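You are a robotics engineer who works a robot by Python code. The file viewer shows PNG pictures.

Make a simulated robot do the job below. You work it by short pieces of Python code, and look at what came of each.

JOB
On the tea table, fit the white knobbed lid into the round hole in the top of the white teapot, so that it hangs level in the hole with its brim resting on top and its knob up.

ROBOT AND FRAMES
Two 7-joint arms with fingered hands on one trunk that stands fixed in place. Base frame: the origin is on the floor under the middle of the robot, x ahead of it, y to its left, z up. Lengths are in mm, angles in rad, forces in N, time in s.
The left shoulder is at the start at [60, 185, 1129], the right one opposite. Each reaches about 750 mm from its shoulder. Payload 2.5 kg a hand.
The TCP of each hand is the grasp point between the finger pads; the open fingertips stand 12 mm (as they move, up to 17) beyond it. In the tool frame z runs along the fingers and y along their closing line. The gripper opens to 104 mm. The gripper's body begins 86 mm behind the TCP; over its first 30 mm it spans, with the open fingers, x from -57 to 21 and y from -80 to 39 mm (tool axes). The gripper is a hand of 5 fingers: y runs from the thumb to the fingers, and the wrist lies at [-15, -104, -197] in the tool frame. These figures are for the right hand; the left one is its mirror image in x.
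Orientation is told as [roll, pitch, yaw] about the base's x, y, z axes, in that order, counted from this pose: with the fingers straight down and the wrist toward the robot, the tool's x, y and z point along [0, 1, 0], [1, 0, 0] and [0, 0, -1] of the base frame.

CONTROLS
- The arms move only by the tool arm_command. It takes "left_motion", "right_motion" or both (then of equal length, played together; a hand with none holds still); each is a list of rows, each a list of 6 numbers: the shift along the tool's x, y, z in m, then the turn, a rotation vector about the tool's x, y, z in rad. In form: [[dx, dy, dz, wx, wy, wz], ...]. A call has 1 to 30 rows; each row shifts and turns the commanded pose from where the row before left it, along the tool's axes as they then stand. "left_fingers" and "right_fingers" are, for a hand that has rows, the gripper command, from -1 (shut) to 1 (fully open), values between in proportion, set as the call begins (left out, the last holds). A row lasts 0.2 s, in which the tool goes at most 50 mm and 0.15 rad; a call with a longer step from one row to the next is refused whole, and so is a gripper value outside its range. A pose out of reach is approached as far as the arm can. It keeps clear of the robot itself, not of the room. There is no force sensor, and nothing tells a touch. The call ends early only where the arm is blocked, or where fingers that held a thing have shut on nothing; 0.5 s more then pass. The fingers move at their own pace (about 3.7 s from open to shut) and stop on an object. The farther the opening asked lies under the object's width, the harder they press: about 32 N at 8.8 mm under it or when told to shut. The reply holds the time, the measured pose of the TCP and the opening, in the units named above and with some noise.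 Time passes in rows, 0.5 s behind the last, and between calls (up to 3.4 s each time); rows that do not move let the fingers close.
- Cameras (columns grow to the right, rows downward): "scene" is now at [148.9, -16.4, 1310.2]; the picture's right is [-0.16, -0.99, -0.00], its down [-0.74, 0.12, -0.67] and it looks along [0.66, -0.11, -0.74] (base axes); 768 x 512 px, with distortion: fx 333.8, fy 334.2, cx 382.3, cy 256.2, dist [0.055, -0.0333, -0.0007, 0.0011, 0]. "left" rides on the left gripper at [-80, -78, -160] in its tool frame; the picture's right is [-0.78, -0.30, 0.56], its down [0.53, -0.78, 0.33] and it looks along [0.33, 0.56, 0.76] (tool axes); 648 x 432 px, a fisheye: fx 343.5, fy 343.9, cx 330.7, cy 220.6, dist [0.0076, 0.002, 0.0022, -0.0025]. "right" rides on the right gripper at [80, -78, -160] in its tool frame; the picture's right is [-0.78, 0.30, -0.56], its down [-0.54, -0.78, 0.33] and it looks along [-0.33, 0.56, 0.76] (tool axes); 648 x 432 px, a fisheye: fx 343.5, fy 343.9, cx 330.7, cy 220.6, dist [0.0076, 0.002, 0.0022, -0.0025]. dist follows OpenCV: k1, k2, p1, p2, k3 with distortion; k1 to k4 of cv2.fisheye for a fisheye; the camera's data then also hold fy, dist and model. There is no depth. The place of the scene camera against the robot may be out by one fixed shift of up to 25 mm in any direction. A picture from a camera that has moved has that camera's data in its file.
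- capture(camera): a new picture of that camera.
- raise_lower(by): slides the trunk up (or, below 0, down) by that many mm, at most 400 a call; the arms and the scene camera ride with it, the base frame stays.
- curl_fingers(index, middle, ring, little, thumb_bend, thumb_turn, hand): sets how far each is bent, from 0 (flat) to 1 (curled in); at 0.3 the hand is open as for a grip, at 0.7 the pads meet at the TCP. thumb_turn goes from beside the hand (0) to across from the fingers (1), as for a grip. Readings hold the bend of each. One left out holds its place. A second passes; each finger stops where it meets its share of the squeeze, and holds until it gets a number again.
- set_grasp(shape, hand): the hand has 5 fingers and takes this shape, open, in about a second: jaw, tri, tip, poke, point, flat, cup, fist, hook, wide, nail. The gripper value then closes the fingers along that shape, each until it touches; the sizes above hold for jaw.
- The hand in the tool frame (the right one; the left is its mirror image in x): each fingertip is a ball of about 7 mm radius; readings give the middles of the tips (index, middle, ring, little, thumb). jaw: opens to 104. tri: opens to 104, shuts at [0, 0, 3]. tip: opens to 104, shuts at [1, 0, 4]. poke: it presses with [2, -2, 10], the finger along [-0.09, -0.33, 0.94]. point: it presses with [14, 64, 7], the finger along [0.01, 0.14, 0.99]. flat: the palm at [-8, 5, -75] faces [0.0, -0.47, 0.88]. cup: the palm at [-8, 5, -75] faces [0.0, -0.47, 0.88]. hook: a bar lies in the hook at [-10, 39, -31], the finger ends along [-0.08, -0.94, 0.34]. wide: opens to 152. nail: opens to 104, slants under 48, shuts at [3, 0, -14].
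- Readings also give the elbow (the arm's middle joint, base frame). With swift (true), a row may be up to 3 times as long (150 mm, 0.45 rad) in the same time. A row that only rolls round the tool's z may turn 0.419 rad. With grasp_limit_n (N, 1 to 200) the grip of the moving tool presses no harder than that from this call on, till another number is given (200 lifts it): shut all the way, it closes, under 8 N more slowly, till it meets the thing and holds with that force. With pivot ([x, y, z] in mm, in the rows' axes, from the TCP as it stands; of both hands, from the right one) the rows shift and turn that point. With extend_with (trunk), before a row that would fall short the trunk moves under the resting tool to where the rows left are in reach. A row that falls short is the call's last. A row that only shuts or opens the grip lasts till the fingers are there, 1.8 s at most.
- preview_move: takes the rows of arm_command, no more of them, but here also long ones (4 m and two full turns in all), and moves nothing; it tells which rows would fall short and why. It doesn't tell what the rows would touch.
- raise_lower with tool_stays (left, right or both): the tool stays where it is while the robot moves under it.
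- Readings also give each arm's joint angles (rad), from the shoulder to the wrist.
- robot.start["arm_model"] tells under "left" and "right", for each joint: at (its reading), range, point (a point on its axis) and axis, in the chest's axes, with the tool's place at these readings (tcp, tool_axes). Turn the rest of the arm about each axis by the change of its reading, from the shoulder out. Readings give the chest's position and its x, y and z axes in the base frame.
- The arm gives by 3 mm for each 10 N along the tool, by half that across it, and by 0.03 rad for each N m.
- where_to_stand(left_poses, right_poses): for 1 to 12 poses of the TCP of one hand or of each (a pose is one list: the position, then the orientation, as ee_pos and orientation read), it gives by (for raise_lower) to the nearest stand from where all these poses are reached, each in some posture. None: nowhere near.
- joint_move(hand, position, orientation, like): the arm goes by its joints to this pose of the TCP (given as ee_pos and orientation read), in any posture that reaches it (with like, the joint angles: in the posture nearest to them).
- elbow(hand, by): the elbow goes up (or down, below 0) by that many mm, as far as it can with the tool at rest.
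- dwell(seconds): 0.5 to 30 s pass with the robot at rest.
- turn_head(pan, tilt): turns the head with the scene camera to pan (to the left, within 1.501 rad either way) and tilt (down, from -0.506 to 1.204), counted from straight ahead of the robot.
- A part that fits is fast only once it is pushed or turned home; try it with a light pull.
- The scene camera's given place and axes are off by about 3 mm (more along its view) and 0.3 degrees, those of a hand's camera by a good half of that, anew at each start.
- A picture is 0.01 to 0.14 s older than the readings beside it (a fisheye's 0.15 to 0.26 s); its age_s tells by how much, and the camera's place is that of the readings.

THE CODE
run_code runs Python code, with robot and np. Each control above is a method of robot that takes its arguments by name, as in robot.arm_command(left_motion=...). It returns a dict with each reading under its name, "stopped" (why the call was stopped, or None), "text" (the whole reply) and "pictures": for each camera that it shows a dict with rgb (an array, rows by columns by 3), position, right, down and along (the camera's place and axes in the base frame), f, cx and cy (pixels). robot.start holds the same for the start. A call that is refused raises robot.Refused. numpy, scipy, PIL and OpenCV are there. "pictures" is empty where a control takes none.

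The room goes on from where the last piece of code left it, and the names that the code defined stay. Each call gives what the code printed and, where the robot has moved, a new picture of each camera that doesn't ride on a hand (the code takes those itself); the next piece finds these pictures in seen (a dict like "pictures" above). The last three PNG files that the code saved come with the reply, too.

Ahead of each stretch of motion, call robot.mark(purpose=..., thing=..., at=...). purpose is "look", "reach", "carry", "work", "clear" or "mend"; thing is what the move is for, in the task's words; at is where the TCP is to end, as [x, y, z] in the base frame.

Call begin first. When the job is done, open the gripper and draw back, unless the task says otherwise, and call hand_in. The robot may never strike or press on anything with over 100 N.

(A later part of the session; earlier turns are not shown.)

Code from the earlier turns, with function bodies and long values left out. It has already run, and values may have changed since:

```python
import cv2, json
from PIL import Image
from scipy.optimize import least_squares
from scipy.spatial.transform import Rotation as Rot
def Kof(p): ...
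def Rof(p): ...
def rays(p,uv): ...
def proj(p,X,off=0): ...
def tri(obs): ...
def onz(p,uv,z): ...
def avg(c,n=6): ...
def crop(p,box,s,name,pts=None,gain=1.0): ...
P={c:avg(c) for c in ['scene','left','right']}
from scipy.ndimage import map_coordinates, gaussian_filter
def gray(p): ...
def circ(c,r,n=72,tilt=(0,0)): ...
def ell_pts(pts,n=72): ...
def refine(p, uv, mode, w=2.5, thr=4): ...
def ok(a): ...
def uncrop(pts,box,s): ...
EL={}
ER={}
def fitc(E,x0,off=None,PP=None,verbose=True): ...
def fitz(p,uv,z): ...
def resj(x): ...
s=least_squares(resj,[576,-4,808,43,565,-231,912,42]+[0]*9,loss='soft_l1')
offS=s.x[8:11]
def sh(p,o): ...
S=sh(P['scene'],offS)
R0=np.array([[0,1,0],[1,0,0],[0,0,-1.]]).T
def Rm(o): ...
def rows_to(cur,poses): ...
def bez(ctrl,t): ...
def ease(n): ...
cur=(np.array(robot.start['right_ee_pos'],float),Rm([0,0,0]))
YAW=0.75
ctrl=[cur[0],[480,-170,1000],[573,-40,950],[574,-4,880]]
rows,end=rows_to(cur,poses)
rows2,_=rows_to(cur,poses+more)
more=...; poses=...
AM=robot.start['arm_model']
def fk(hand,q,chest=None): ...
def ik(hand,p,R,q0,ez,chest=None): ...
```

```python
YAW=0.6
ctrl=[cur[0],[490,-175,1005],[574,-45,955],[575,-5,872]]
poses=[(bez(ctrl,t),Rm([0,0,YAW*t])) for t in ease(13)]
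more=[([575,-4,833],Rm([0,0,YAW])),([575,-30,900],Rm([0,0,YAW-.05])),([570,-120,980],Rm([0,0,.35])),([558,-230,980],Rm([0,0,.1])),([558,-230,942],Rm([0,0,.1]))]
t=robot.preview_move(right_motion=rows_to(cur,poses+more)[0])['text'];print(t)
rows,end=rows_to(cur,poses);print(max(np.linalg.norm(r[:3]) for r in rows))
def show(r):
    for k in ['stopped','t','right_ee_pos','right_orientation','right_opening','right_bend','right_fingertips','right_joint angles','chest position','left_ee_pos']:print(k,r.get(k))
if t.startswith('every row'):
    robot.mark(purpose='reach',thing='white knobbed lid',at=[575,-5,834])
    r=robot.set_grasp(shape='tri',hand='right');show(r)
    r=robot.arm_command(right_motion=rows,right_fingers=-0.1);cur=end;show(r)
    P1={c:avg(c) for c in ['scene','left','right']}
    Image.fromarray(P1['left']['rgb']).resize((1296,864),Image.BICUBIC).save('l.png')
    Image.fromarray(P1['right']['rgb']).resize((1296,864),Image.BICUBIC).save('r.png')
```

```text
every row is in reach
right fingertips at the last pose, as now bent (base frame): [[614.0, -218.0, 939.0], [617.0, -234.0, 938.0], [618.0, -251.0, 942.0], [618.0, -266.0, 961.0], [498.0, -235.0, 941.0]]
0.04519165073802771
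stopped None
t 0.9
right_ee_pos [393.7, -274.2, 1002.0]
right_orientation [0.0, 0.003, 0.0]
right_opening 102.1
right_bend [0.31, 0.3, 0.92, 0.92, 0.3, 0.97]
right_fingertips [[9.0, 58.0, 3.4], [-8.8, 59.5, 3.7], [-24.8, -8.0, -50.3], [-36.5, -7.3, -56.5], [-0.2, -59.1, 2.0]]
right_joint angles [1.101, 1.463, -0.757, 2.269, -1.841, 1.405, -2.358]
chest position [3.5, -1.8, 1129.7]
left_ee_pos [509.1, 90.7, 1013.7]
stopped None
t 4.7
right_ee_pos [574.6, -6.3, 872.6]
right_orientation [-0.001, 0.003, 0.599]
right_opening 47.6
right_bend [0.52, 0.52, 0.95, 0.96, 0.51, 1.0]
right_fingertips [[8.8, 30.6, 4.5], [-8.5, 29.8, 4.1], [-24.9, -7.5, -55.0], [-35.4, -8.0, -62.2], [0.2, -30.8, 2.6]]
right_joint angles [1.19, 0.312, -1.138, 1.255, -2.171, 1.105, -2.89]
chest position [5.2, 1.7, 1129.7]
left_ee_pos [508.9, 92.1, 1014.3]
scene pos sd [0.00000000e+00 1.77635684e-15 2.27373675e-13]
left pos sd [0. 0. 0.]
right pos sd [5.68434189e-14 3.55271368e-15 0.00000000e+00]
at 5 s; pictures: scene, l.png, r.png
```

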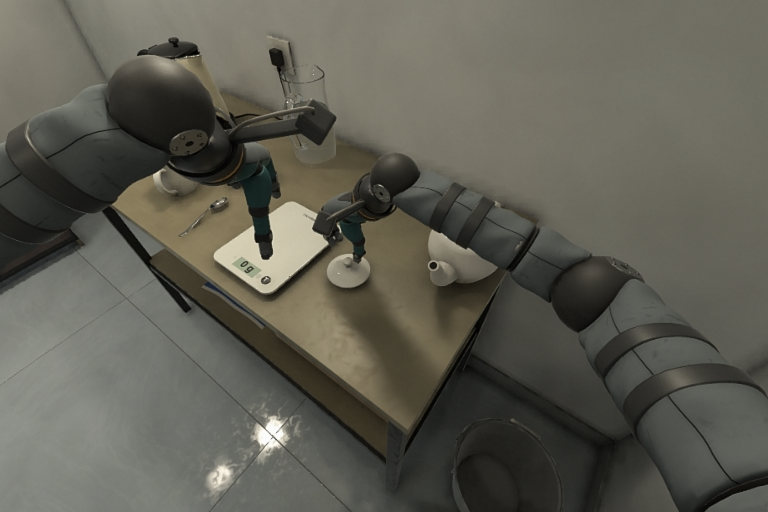

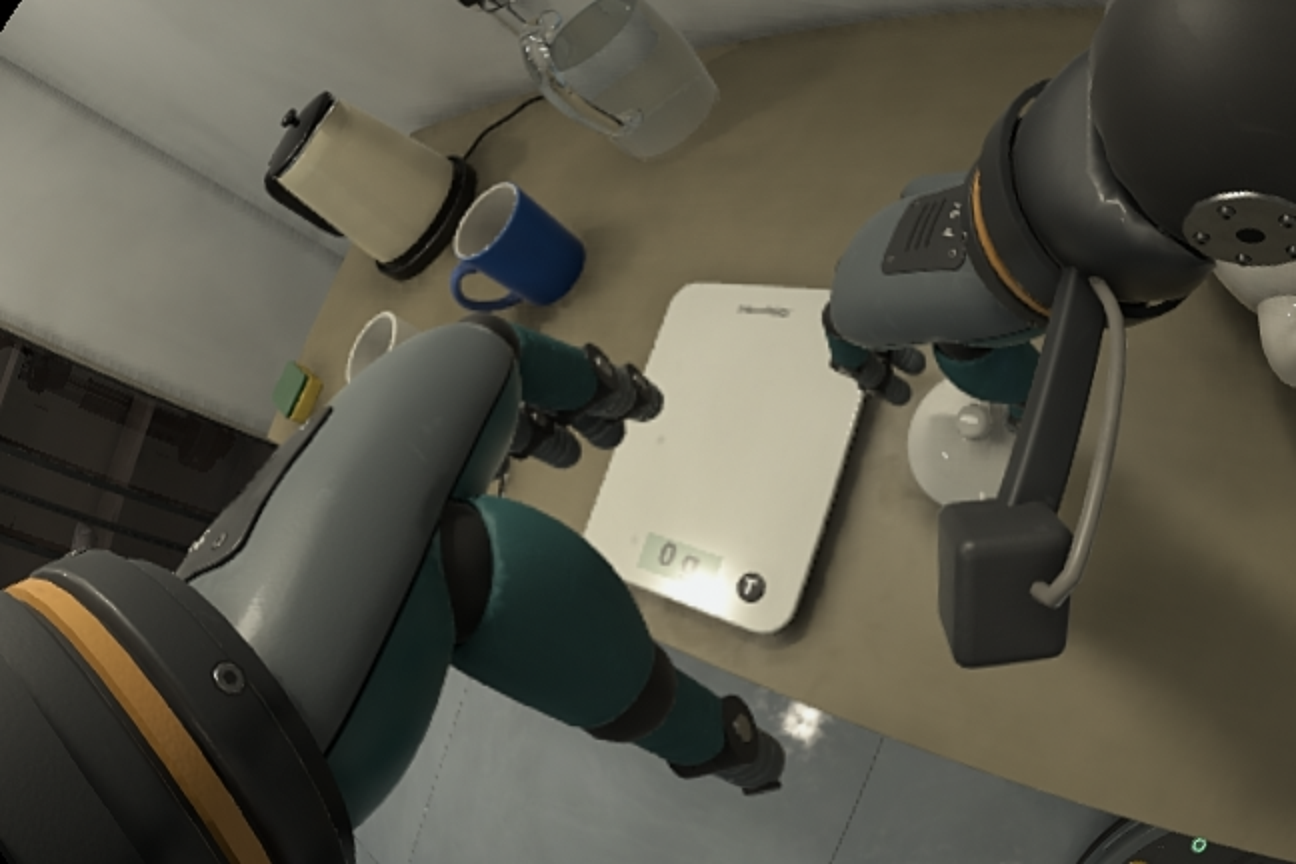

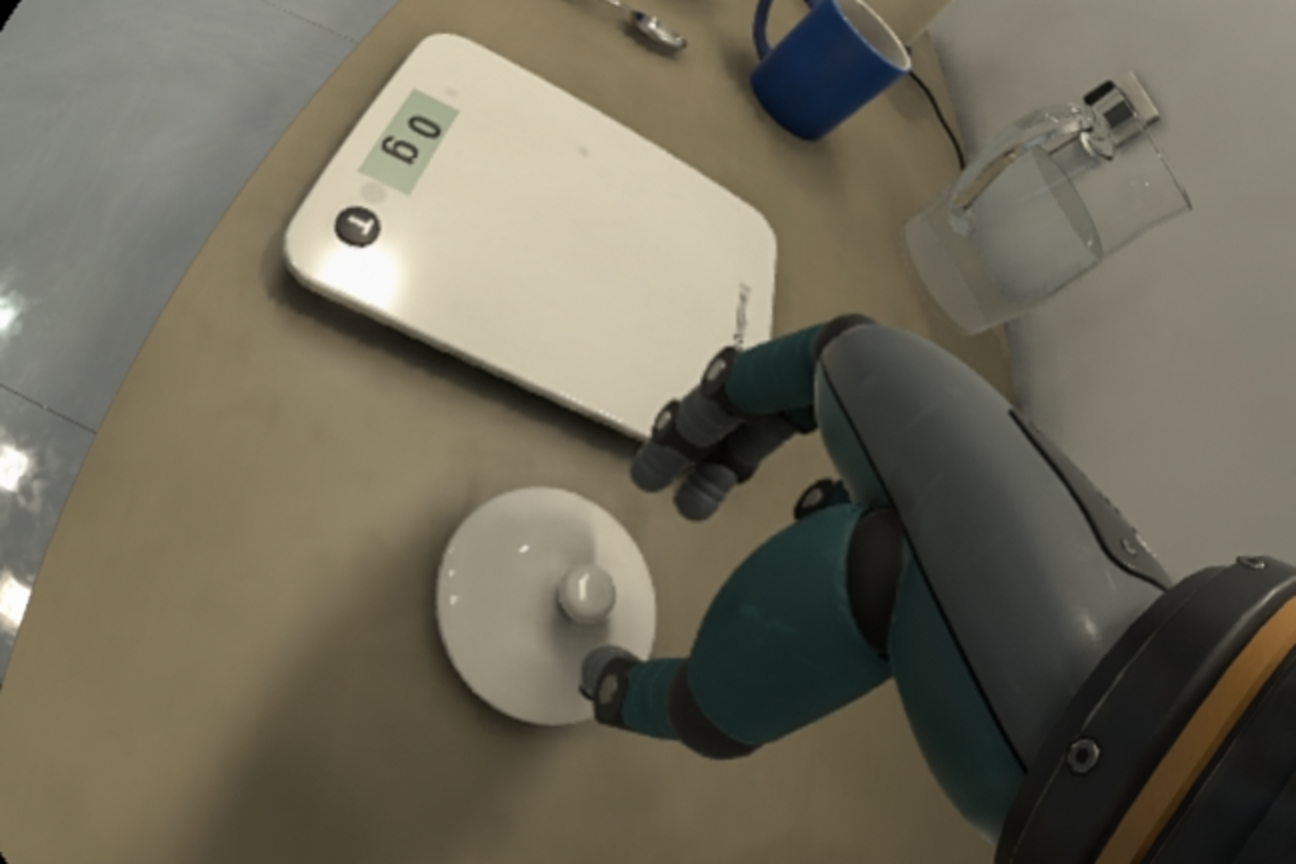

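```python
r1=r
p=P1['right']
e=refine(p,ell_pts(np.array([(436,600),(540,487),(657,610),(550,724),(470,515),(620,520),(465,685)])/2-.25),-1)
e=ok(e);e=e[~((e[:,0]>283)&(e[:,1]>318))]
EL1=e
for z in [804,808,812]:print(z,fitz(p,e,z))
PP={'left':P['left'],'right':P['right'],'r1':p}
print(fitc({'right':EL['right'],'r1':e},[575,-4,810,43],PP=PP))
print(fitc({'left':EL['left'],'right':EL['right'],'r1':e},[575,-4,810,43],PP=PP))
def tips(r): return np.array(r['right_ee_pos'])+np.array(r['right_fingertips'])@Rm(r['right_orientation']).T
T=tips(r1)
print('cam in tool',Rm(r1['right_orientation']).T@(p['position']-r1['right_ee_pos']))
crop(p,(210,200,380,370),6,'r.png',[e,proj(p,T[[0,1,4]])],gain=1.5)
crop(p,(265,270,325,330),15,'a.png',gain=1.6)
crop(P1['left'],(410,150,530,270),8,'l.png',[proj(P1['left'],T[[0,1,4]])],gain=1.5)
```

```text
804 (array([574.78,  -6.49,  44.72]), np.float64(0.23))
808 (array([572.84,  -6.06,  43.94]), np.float64(0.22))
812 (array([570.9 ,  -5.63,  43.16]), np.float64(0.22))
(array([571.3 ,  -5.89, 811.89,  43.19]), np.float64(0.37))
(array([573.29,  -5.07, 809.78,  43.33]), np.float64(1.36))
cam in tool [  82.57542031  -78.39860012 -160.24818083]
at 5 s; pictures: r.png, a.png, l.png
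```

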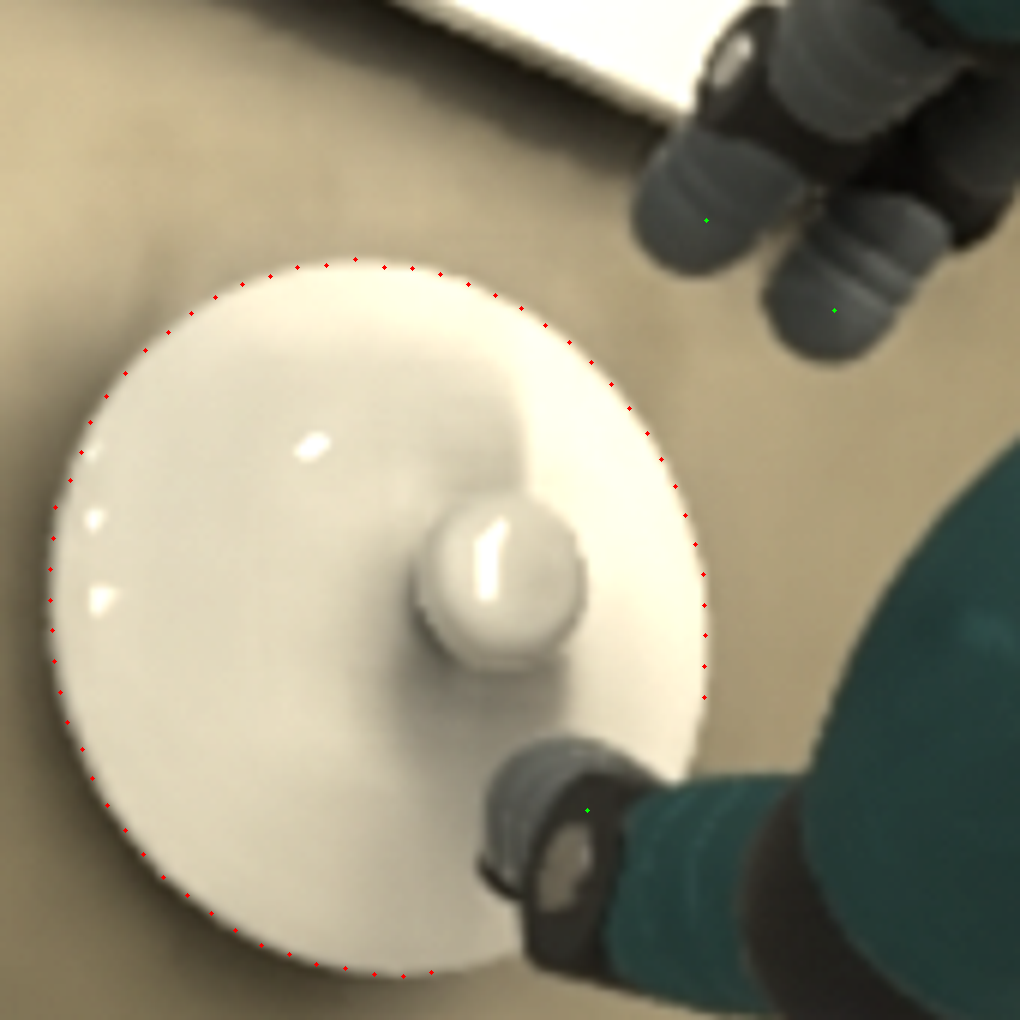

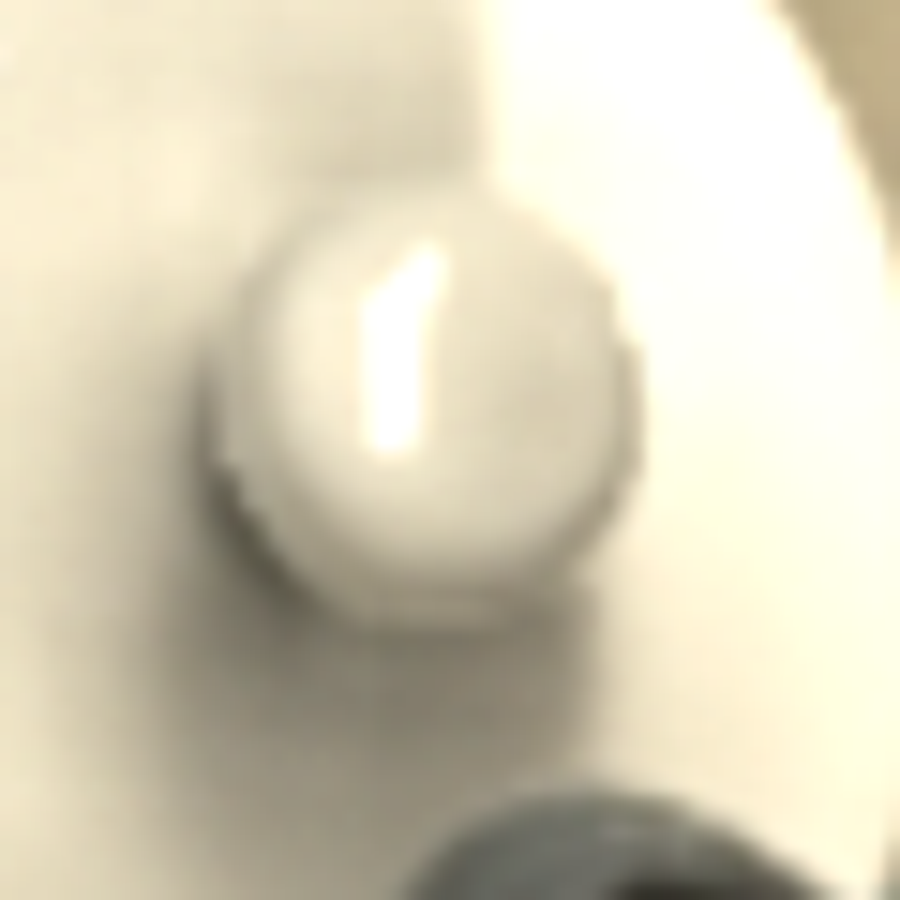

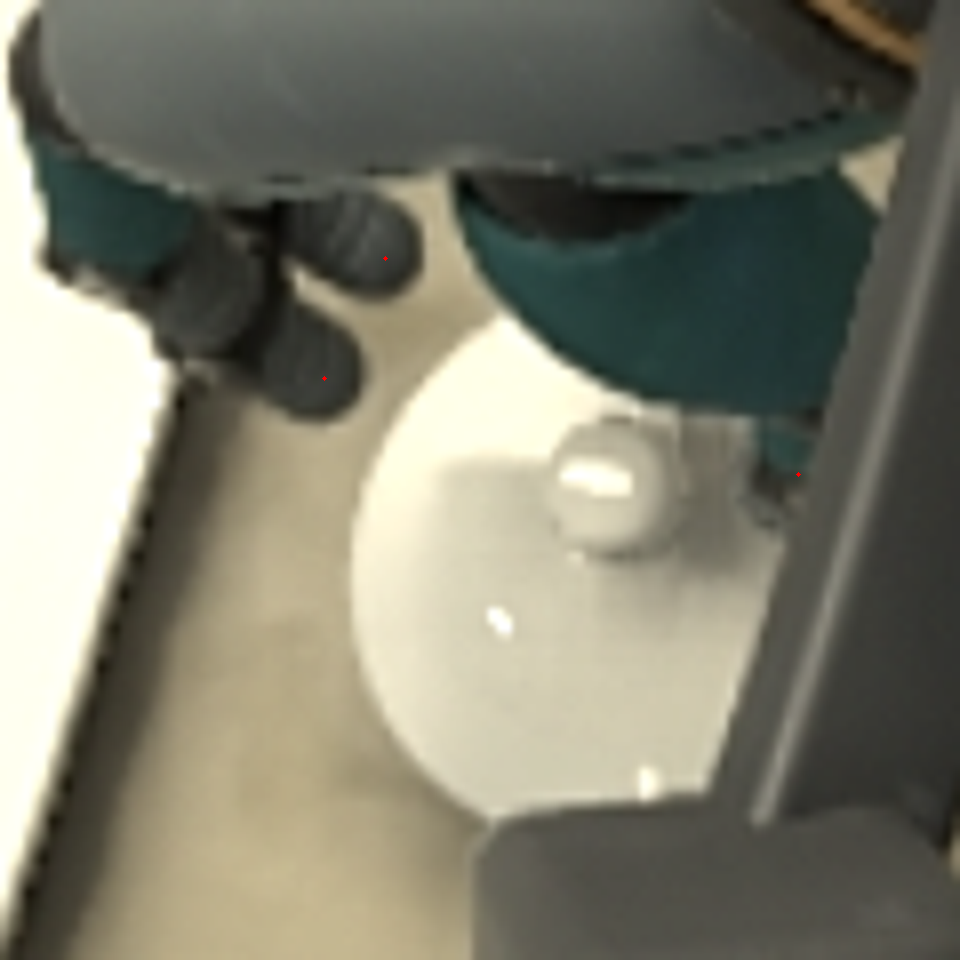

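```python
a=crop(P['left'],(305,205,405,315),7,'x.png')
b=crop(P1['right'],(160,35,310,145),7,'x.png')
Image.fromarray(np.hstack([a,b])).save('l.png')
a=crop(P['right'],(15,0,75,50),12,'x.png')
b=crop(P['scene'],(222,242,282,292),12,'x.png')
Image.fromarray(np.hstack([a,b])).save('r.png')
a=crop(P['right'],(100,45,140,85),18,'x.png',gain=1.2)
b=crop(P['scene'],(333,250,363,280),24,'x.png',gain=1.2)
Image.fromarray(np.hstack([a,b])).save('a.png')
```

```text
at 5 s; pictures: r.png, x.png, a.png
```

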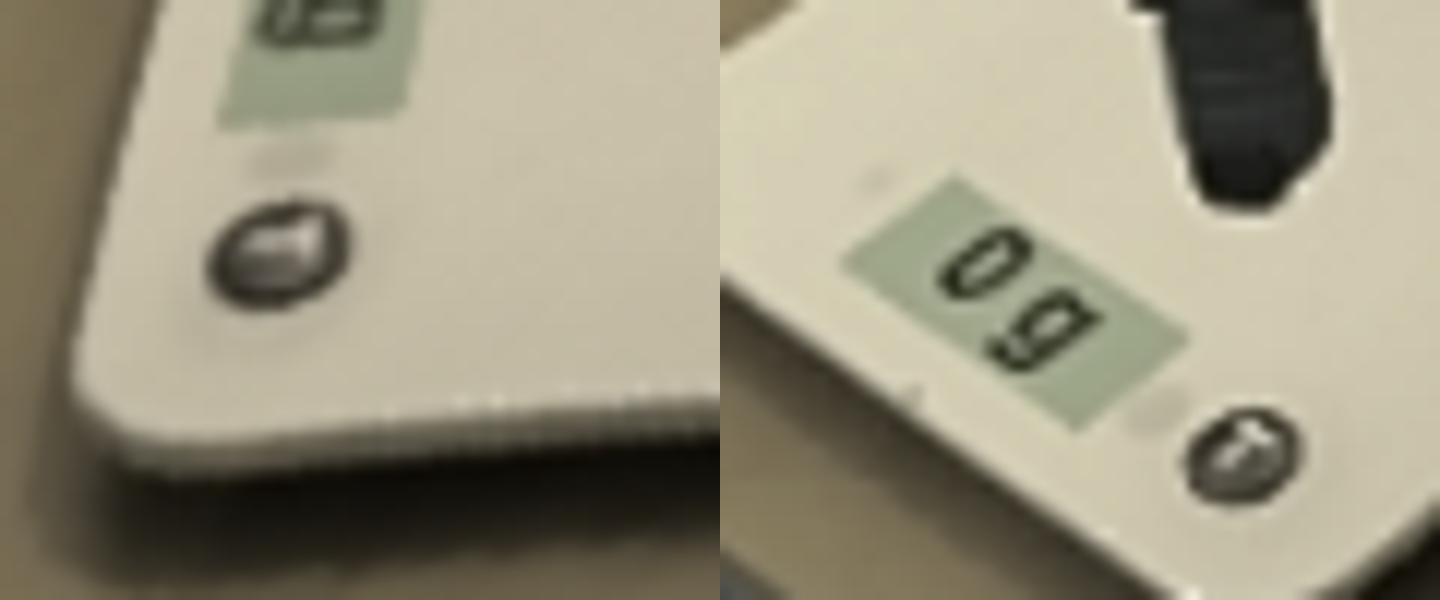

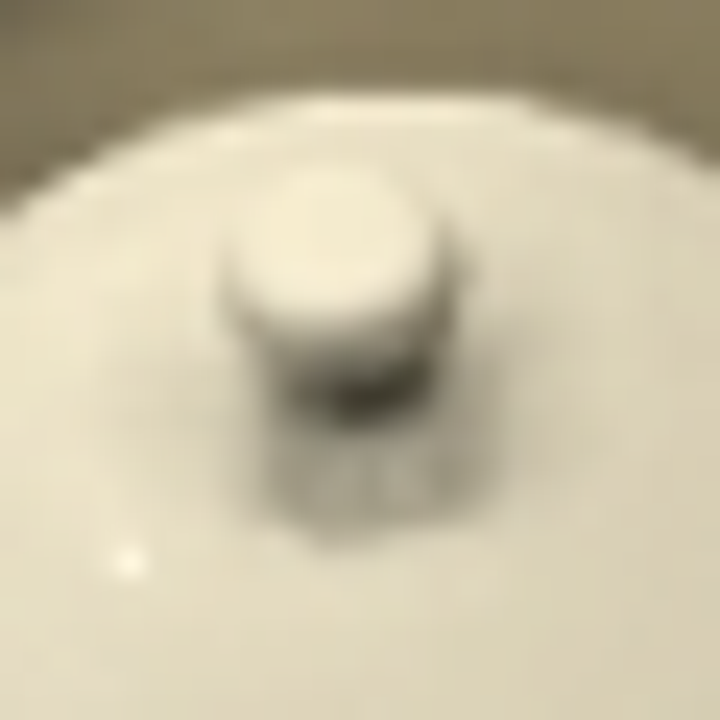

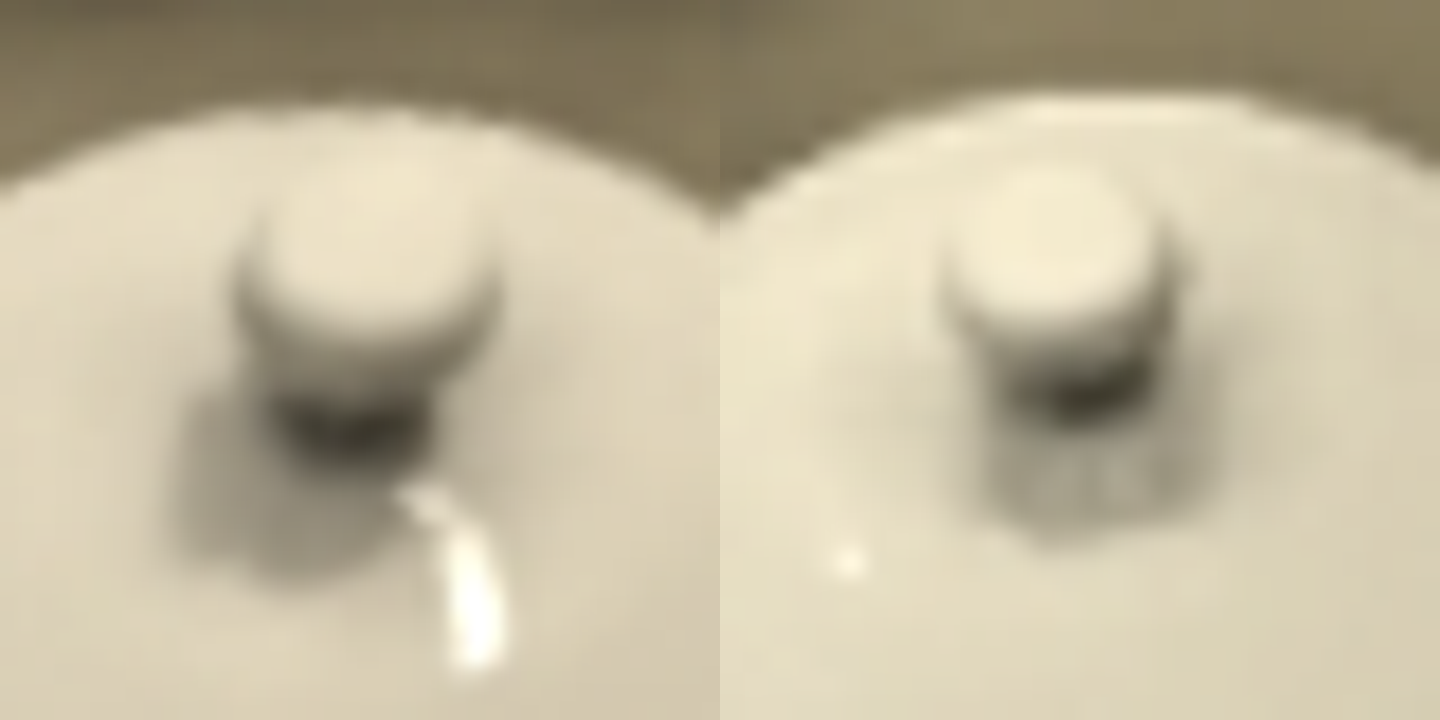

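View /workdir/runs/start0/l.png

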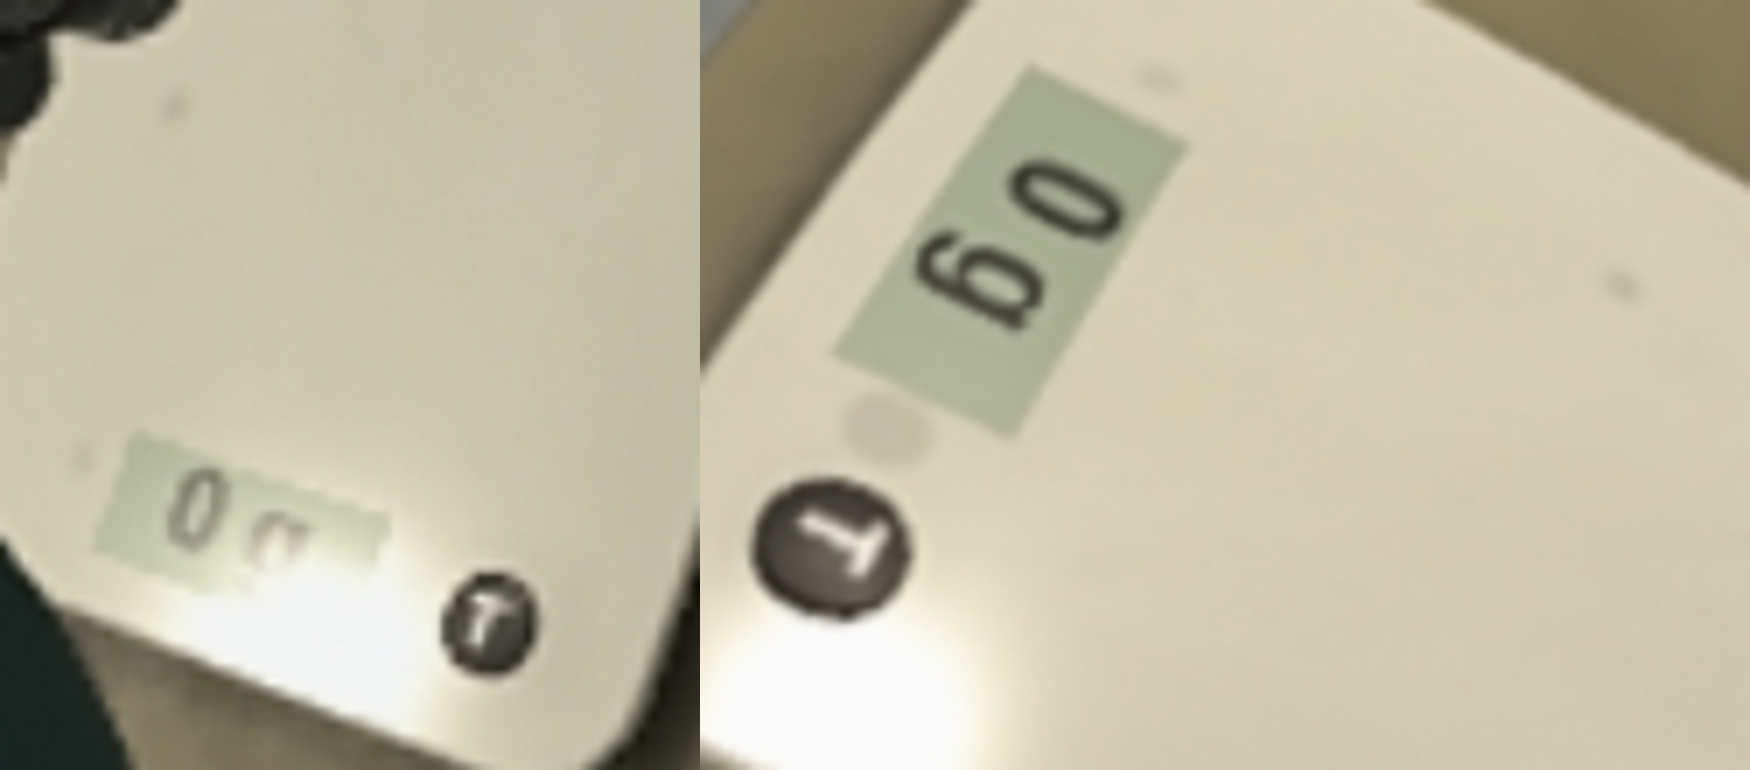

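```python
V={'L0':P['left'],'R0':P['right'],'S0':P['scene'],'L1':P1['left'],'R1':P1['right']}
uL=lambda x,y:uncrop([(x,y)],(305,205),7)[0]
uR1=lambda x,y:uncrop([(x-700,y)],(160,35),7)[0]
uR0=lambda x,y:uncrop([(x,y)],(15,0),12)[0]
uS=lambda x,y:uncrop([(x-720,y)],(222,242),12)[0]
F={'T':{'L0':uL(490,625),'R1':uR1(832,549),'R0':uR0(280,255),'S0':uS(1243,457)},
'tl':{'L0':uL(132,430),'R1':uR1(1191,146),'S0':uS(953,172)},
'bl':{'L0':uL(91,549),'R1':uR1(1031,62),'S0':uS(836,266)},
'tr':{'L0':uL(393,517),'R1':uR1(1012,441),'R0':uR0(406,112),'S0':uS(1193,337)},
'br':{'R1':uR1(829,354),'R0':uR0(214,133),'S0':uS(1078,437)},
'zero':{'L0':uL(198,510),'R1':uR1(1066,200),'S0':uS(985,264)},
'spot':{'L0':uL(175,107),'R1':uR1(1623,285)},
'spot2':{'L0':uL(82,459),'R1':uR1(1158,77),'S0':uS(876,180)},
'spout':{'S0':uncrop([(857,527)],(310,190),7)[0],'R0':uncrop([(502,508)],(70,35),5)[0]}}
KN=[('R1',T[0],uncrop([(695,212)],(210,200),6)[0],1.2),('R1',T[1],uncrop([(828,298)],(210,200),6)[0],1.2),('R1',T[4],uncrop([(565,815)],(210,200),6)[0],1.6),
    ('L1',T[0],uncrop([(316,374)],(410,150),8)[0],1.),('L1',T[1],uncrop([(375,250)],(410,150),8)[0],1.)]
CI={'lid':({'L0':EL['left'],'R0':EL['right'],'S0':EL['scene'],'R1':EL1},[574,-5,810,43.3]),
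    'rim':({'L0':ER['left'],'R0':ER['right'],'S0':ER['scene']},[558,-230,918,41.5])}
def adj(p,m):
    q=dict(p);R=Rof(p);q['position']=p['position']+R@m[:3];R=R@Rot.from_rotvec(m[3:]).as_matrix()
    q['right'],q['down'],q['along']=R.T;return q
def bundle():
    vn=list(V);fn=list(F);cn=list(CI)
    x0=np.r_[np.zeros(18+6*len(vn)),np.concatenate([tri([(V[v],u) for v,u in F[f].items()])[0] for f in fn]),np.concatenate([CI[c][1] for c in cn])]
    sc=np.array([1,1,1,.001,.001,.001])
    def unpack(x):
        M=dict(zip('LRS',x[:18].reshape(3,6)*sc));D=x[18:18+6*len(vn)].reshape(-1,6)*sc;i=18+6*len(vn)
        W={v:adj(V[v],M[v[0]]+d) for v,d in zip(vn,D)}
        return M,D,W,dict(zip(fn,x[i:i+3*len(fn)].reshape(-1,3))),dict(zip(cn,x[i+3*len(fn):].reshape(-1,4)))
    def res(x):
        M,D,W,X,C=unpack(x);R=[]
        R+=[M['L']/[1.3,1.3,2,.0025,.0025,.0025],M['R']/[1.3,1.3,2,.0025,.0025,.0025],M['S']/[14,14,14,.004,.004,.004],(D/[.4,.4,.4,.001,.001,.001]).ravel()]
        for f in fn:
            for v,u in F[f].items():R.append((proj(W[v],X[f])[0]-u)/.35)
        for v,Y,u,s in KN:R.append((proj(W[v],Y)[0]-u)/s)
        for c in cn:
            for v,uv in CI[c][0].items():
                Y=onz(W[v],uv,C[c][2]);d=np.linalg.norm(C[c][:3]-W[v]['position'])/340
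                R.append((np.hypot(Y[:,0]-C[c][0],Y[:,1]-C[c][1])-C[c][3])/d/(1.2 if c=='lid' else 2))
        return np.concatenate(R)
    s=least_squares(res,x0,loss='soft_l1');M,D,W,X,C=unpack(s.x)
    sd=np.sqrt(np.diag(np.linalg.inv(s.jac.T@s.jac)))
    print('cost',s.cost,{k:(m/sc).round(1) for k,m in M.items()});print({k:v.round(2) for k,v in C.items()},sd[-4*len(cn):].round(2))
    return M,W,X,C
M,W,X,C=bundle();print({k:v.round(1) for k,v in X.items()})
L=C['lid']
def zonaxis(p,uv,c):
    d=rays(p,uv)[0];t=(c[:2]-p['position'][:2])@d[:2]/(d[:2]@d[:2]);Y=p['position']+t*d;return Y.round(1),t
print('knob R1',zonaxis(W['R1'],uncrop([(428,410)],(265,270),15),L),'dia px',425/15)
print('knob R0',zonaxis(W['R0'],uncrop([(368,275)],(100,45),18),L),'dia px',265/18)
print('knob top R0',zonaxis(W['R0'],uncrop([(378,230)],(100,45),18),L))
print('neck foot R0',zonaxis(W['R0'],uncrop([(352,405)],(100,45),18),L),'dia px',170/18)
print('knob S0',zonaxis(W['S0'],uncrop([(340,275)],(333,250),24),L))
rings=[circ([L[0],L[1],L[2]+h],rr,40) for h,rr in [(30,7.5),(25,9.7),(20,8.5),(9,6.2)]]
a=crop(W['R0'],(100,45,140,85),18,'a.png',[proj(W['R0'],g) for g in rings],gain=1.2)
b=crop(W['R1'],(270,272,318,320),15,'a.png',[proj(W['R1'],g) for g in rings],gain=1.4)
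Image.fromarray(np.hstack([a,b])).save('a.png')
```

```text
cost 17.24721315255561 {'L': array([-0. ,  0.5, -2.3, -1. ,  3.3, -0.5]), 'R': array([ 1.1,  0.9,  3.4,  0.4, -1.3,  0.8]), 'S': array([ -6.9,  -4.3, -12.9,  -1.2,  -1.3,  -4.5])}
{'lid': array([574.12,  -6.79, 808.4 ,  43.33]), 'rim': array([ 557.47, -231.56,  917.84,   41.37])} [1.62 0.51 2.55 0.22 1.91 1.15 2.48 0.29]
{'T': array([566. , 150.5, 816.3]), 'tl': array([635.9, 203.3, 815.3]), 'bl': array([617.6, 219.2, 816.9]), 'tr': array([592.5, 160.1, 816.1]), 'br': array([575.4, 177.1, 815.6]), 'zero': array([613.6, 195.2, 816.4]), 'spot': array([691.7, 171.2, 816.2]), 'spot2': array([635.5, 215.2, 816.4]), 'spout': array([ 474.7, -141.3,  914.2])}
knob R1 (array([574. ,  -7.2, 833.6]), np.float64(225.7975184692855)) dia px 28.333333333333332
knob R0 (array([574. ,  -6.6, 834.8]), np.float64(456.9215528813077)) dia px 14.722222222222221
knob top R0 (array([574.1,  -6.7, 839.2]), np.float64(453.7825206118661))
neck foot R0 (array([574.1,  -6.8, 821.8]), np.float64(466.29265776647003)) dia px 9.444444444444445
knob S0 (array([574.1,  -6.5, 833.9]), np.float64(650.658849996492))
at 5 s; pictures: a.png
```

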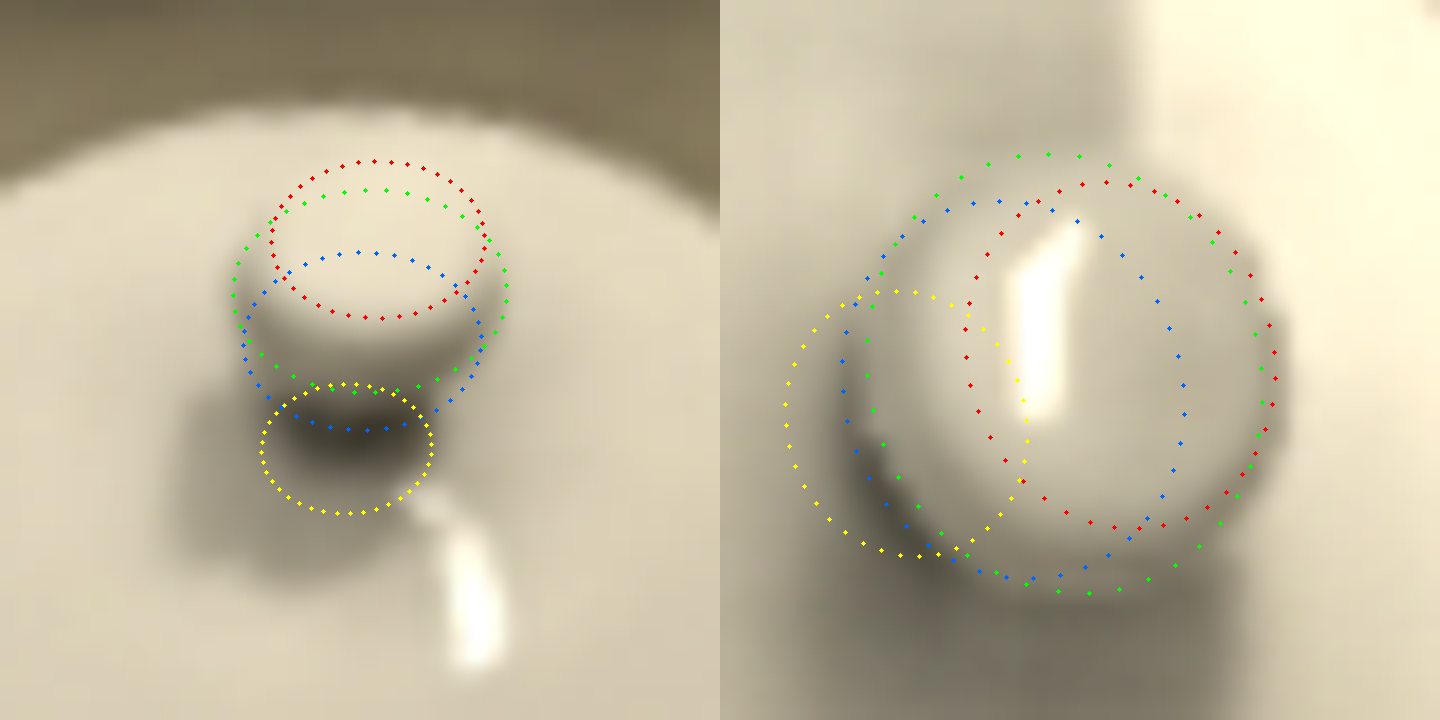

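```python
def line(cur,tgt,R,n):
    rv=Rot.from_matrix(cur[1].T@R).as_rotvec()
    return [(cur[0]+(np.array(tgt)-cur[0])*t,cur[1]@Rot.from_rotvec(rv*t).as_matrix()) for t in ease(n)]
tgt=[573.5,-6.4,834.6]
robot.mark(purpose='reach',thing='knob of the white lid',at=tgt)
rows,end=rows_to(cur,line(cur,tgt,cur[1],5))
r=robot.arm_command(right_motion=rows,right_fingers=-0.38,grasp_limit_n=14);cur=end;show(r);r2=r
P2={c:avg(c) for c in ['scene','left','right']}
T2=tips(r2)
pr=adj(P2['right'],M['R']);pl=adj(P2['left'],M['L']);ps=adj(P2['scene'],M['S'])
kn=circ([L[0],L[1],L[2]+26],9.6,24)
crop(pr,(220,200,400,380),5,'r.png',[proj(pr,circ(L[:3],L[3])),proj(pr,T2[[0,1,4]]),proj(pr,kn)],gain=1.4)
crop(pl,(430,160,550,280),7,'l.png',[proj(pl,circ(L[:3],L[3])),proj(pl,T2[[0,1,4]]),proj(pl,kn)],gain=1.4)
crop(ps,(310,230,390,300),11,'a.png',[proj(ps,circ(L[:3],L[3])),proj(ps,T2[[0,1,4]]),proj(ps,kn)],gain=1.4)
```

```text
stopped None
t 6.1
right_ee_pos [572.5, -4.6, 836.0]
right_orientation [-0.001, 0.003, 0.599]
right_opening 33.9
right_bend [0.58, 0.58, 0.95, 0.96, 0.57, 1.0]
right_fingertips [[8.3, 22.4, 3.6], [-8.9, 22.8, 4.1], [-24.9, -7.5, -55.0], [-36.5, -7.3, -59.9], [-0.7, -22.9, 3.0]]
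right_joint angles [1.129, 0.305, -1.169, 1.216, -2.203, 1.019, -2.901]
chest position [5.2, 1.7, 1129.7]
left_ee_pos [508.8, 92.1, 1014.3]
scene pos sd [0.00000000e+00 1.77635684e-15 2.27373675e-13]
left pos sd [0. 0. 0.]
right pos sd [5.68434189e-14 0.00000000e+00 0.00000000e+00]
at 6 s; pictures: scene, r.png, l.png, a.png
```

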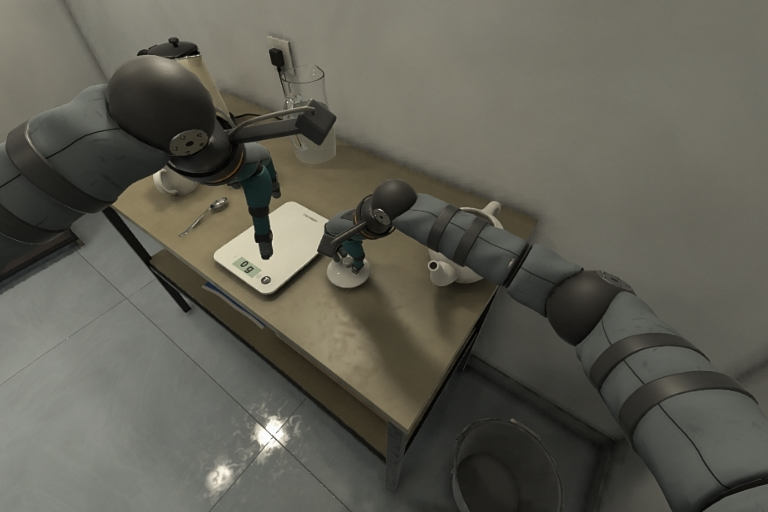

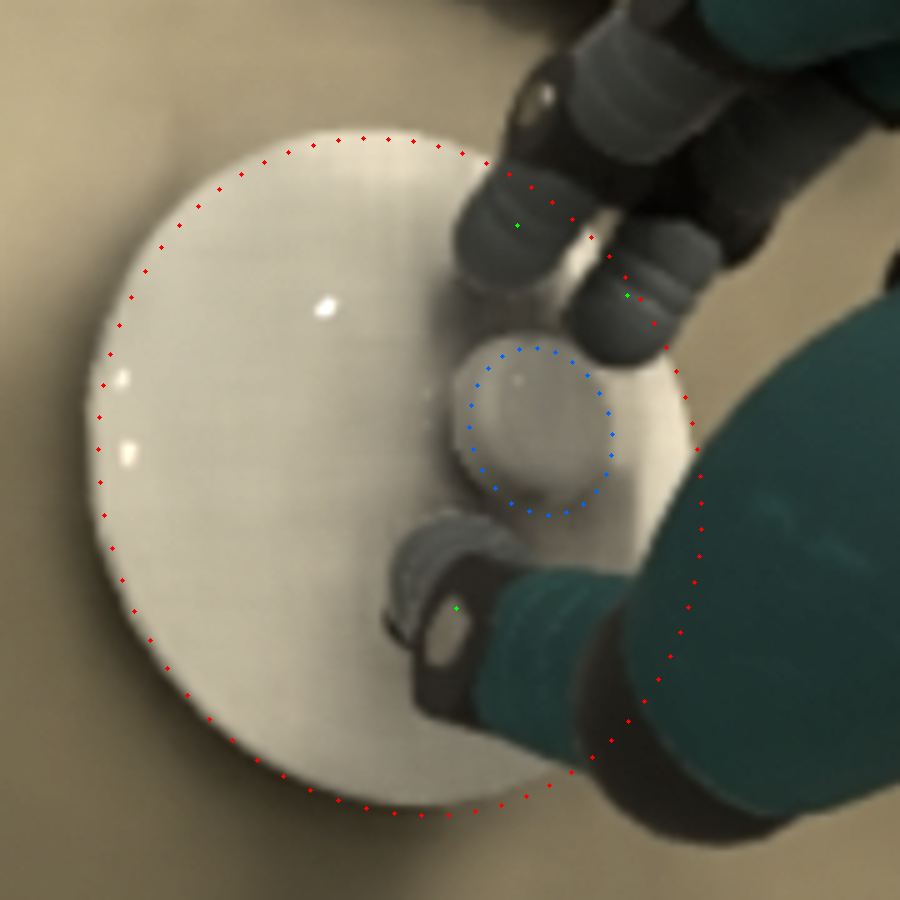

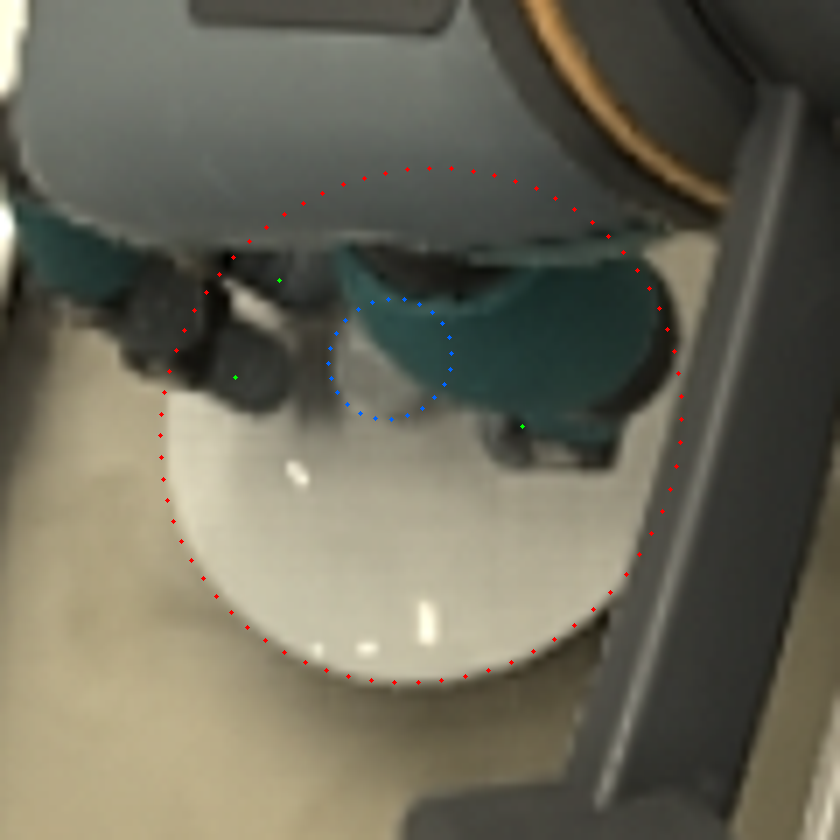

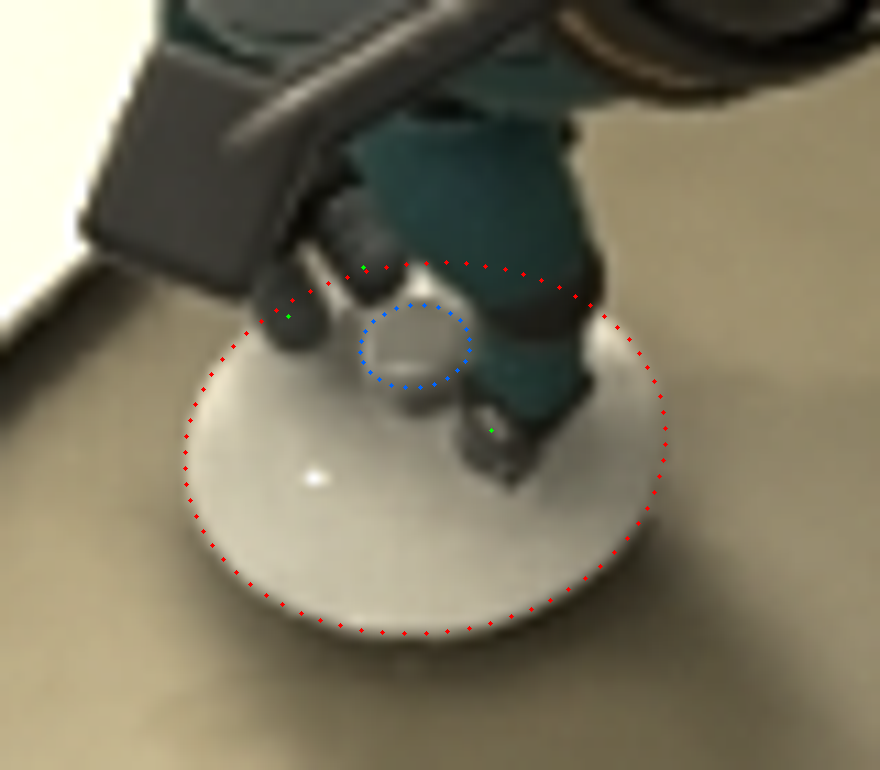

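```python
c=robot.capture(camera='right');print(c.keys());print(c['text'][:600])
for nm,pp,rr in (('0',P['right'],robot.start),('1',P1['right'],r1),('2',P2['right'],r2)):
    Rt=Rm(rr['right_orientation']);print(nm,pp['position'],(Rt.T@(pp['position']-rr['right_ee_pos'])).round(1),(Rt.T@Rof(pp)).round(4).T.tolist())
e=ok(refine(pr,proj(pr,circ(L[:3],L[3]))+[-2,-2],-1))
e=e[(e[:,0]<315)&~((e[:,0]>296)&(e[:,1]>300)&(e[:,1]<350))]
EL2=e
V['R2']=P2['right'];CI['lid'][0]['R2']=e
for z in [806,808.4,811]:print(z,fitz(pr,e,z))
```

```text
dict_keys(['stopped', 'text', 'taken', 'pictures'])
taken
0 [ 315.2 -194.  1163.5] [  79.7  -79.5 -161.1] [[-0.7765, 0.2945, -0.5571], [-0.5347, -0.7757, 0.3352], [-0.3334, 0.5582, 0.7598]]
1 [ 463.6   18.1 1033. ] [  82.6  -78.4 -160.2] [[-0.7768, 0.2954, -0.5561], [-0.534, -0.777, 0.3332], [-0.3337, 0.5558, 0.7614]]
2 [461.9  18.8 995.6] [  81.5  -78.6 -159.4] [[-0.7769, 0.2964, -0.5555], [-0.5344, -0.777, 0.3328], [-0.333, 0.5554, 0.762]]
806 (array([574.8 ,  -5.33,  43.68]), np.float64(0.22))
808.4 (array([573.38,  -5.04,  43.12]), np.float64(0.22))
811 (array([571.85,  -4.72,  42.52]), np.float64(0.22))
at 6 s; pictures: none, as the robot has not moved
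```

```python
robot.mark(purpose='reach',thing='knob of the white lid',at=[573.5,-6.4,834.6])
r=robot.arm_command(right_motion=[[0,0,0,0,0,0]],right_fingers=-1,grasp_limit_n=14);show(r);r3=r
P3={c:avg(c) for c in ['scene','left','right']}
T3=tips(r3)
pr=adj(P3['right'],M['R']);pl=adj(P3['left'],M['L']);ps=adj(P3['scene'],M['S'])
crop(pr,(220,200,400,380),5,'r.png',[EL2,proj(pr,T3[[0,1,4]])],gain=1.4)
crop(pl,(430,160,550,280),7,'l.png',[proj(pl,circ(L[:3],L[3])),proj(pl,T3[[0,1,4]]),proj(pl,kn)],gain=1.4)
crop(ps,(310,230,390,300),11,'a.png',[proj(ps,circ(L[:3],L[3])),proj(ps,T3[[0,1,4]]),proj(ps,kn)],gain=1.4)
```

```text
stopped None
t 8.0
right_ee_pos [572.2, -5.1, 835.9]
right_orientation [-0.001, 0.001, 0.599]
right_opening 14.2
right_bend [0.67, 0.66, 0.98, 1.0, 0.64, 1.0]
right_fingertips [[9.2, 12.1, 3.4], [-9.4, 13.4, 2.6], [-25.1, -7.8, -59.5], [-35.6, -7.1, -65.7], [0.6, -14.5, 2.6]]
right_joint angles [1.127, 0.307, -1.169, 1.22, -2.204, 1.019, -2.899]
chest position [5.1, 1.7, 1129.7]
left_ee_pos [508.9, 92.1, 1014.3]
scene pos sd [0.00000000e+00 1.77635684e-15 2.27373675e-13]
left pos sd [0. 0. 0.]
right pos sd [0.00000000e+00 3.55271368e-15 0.00000000e+00]
at 8 s; pictures: scene, r.png, l.png, a.png
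```

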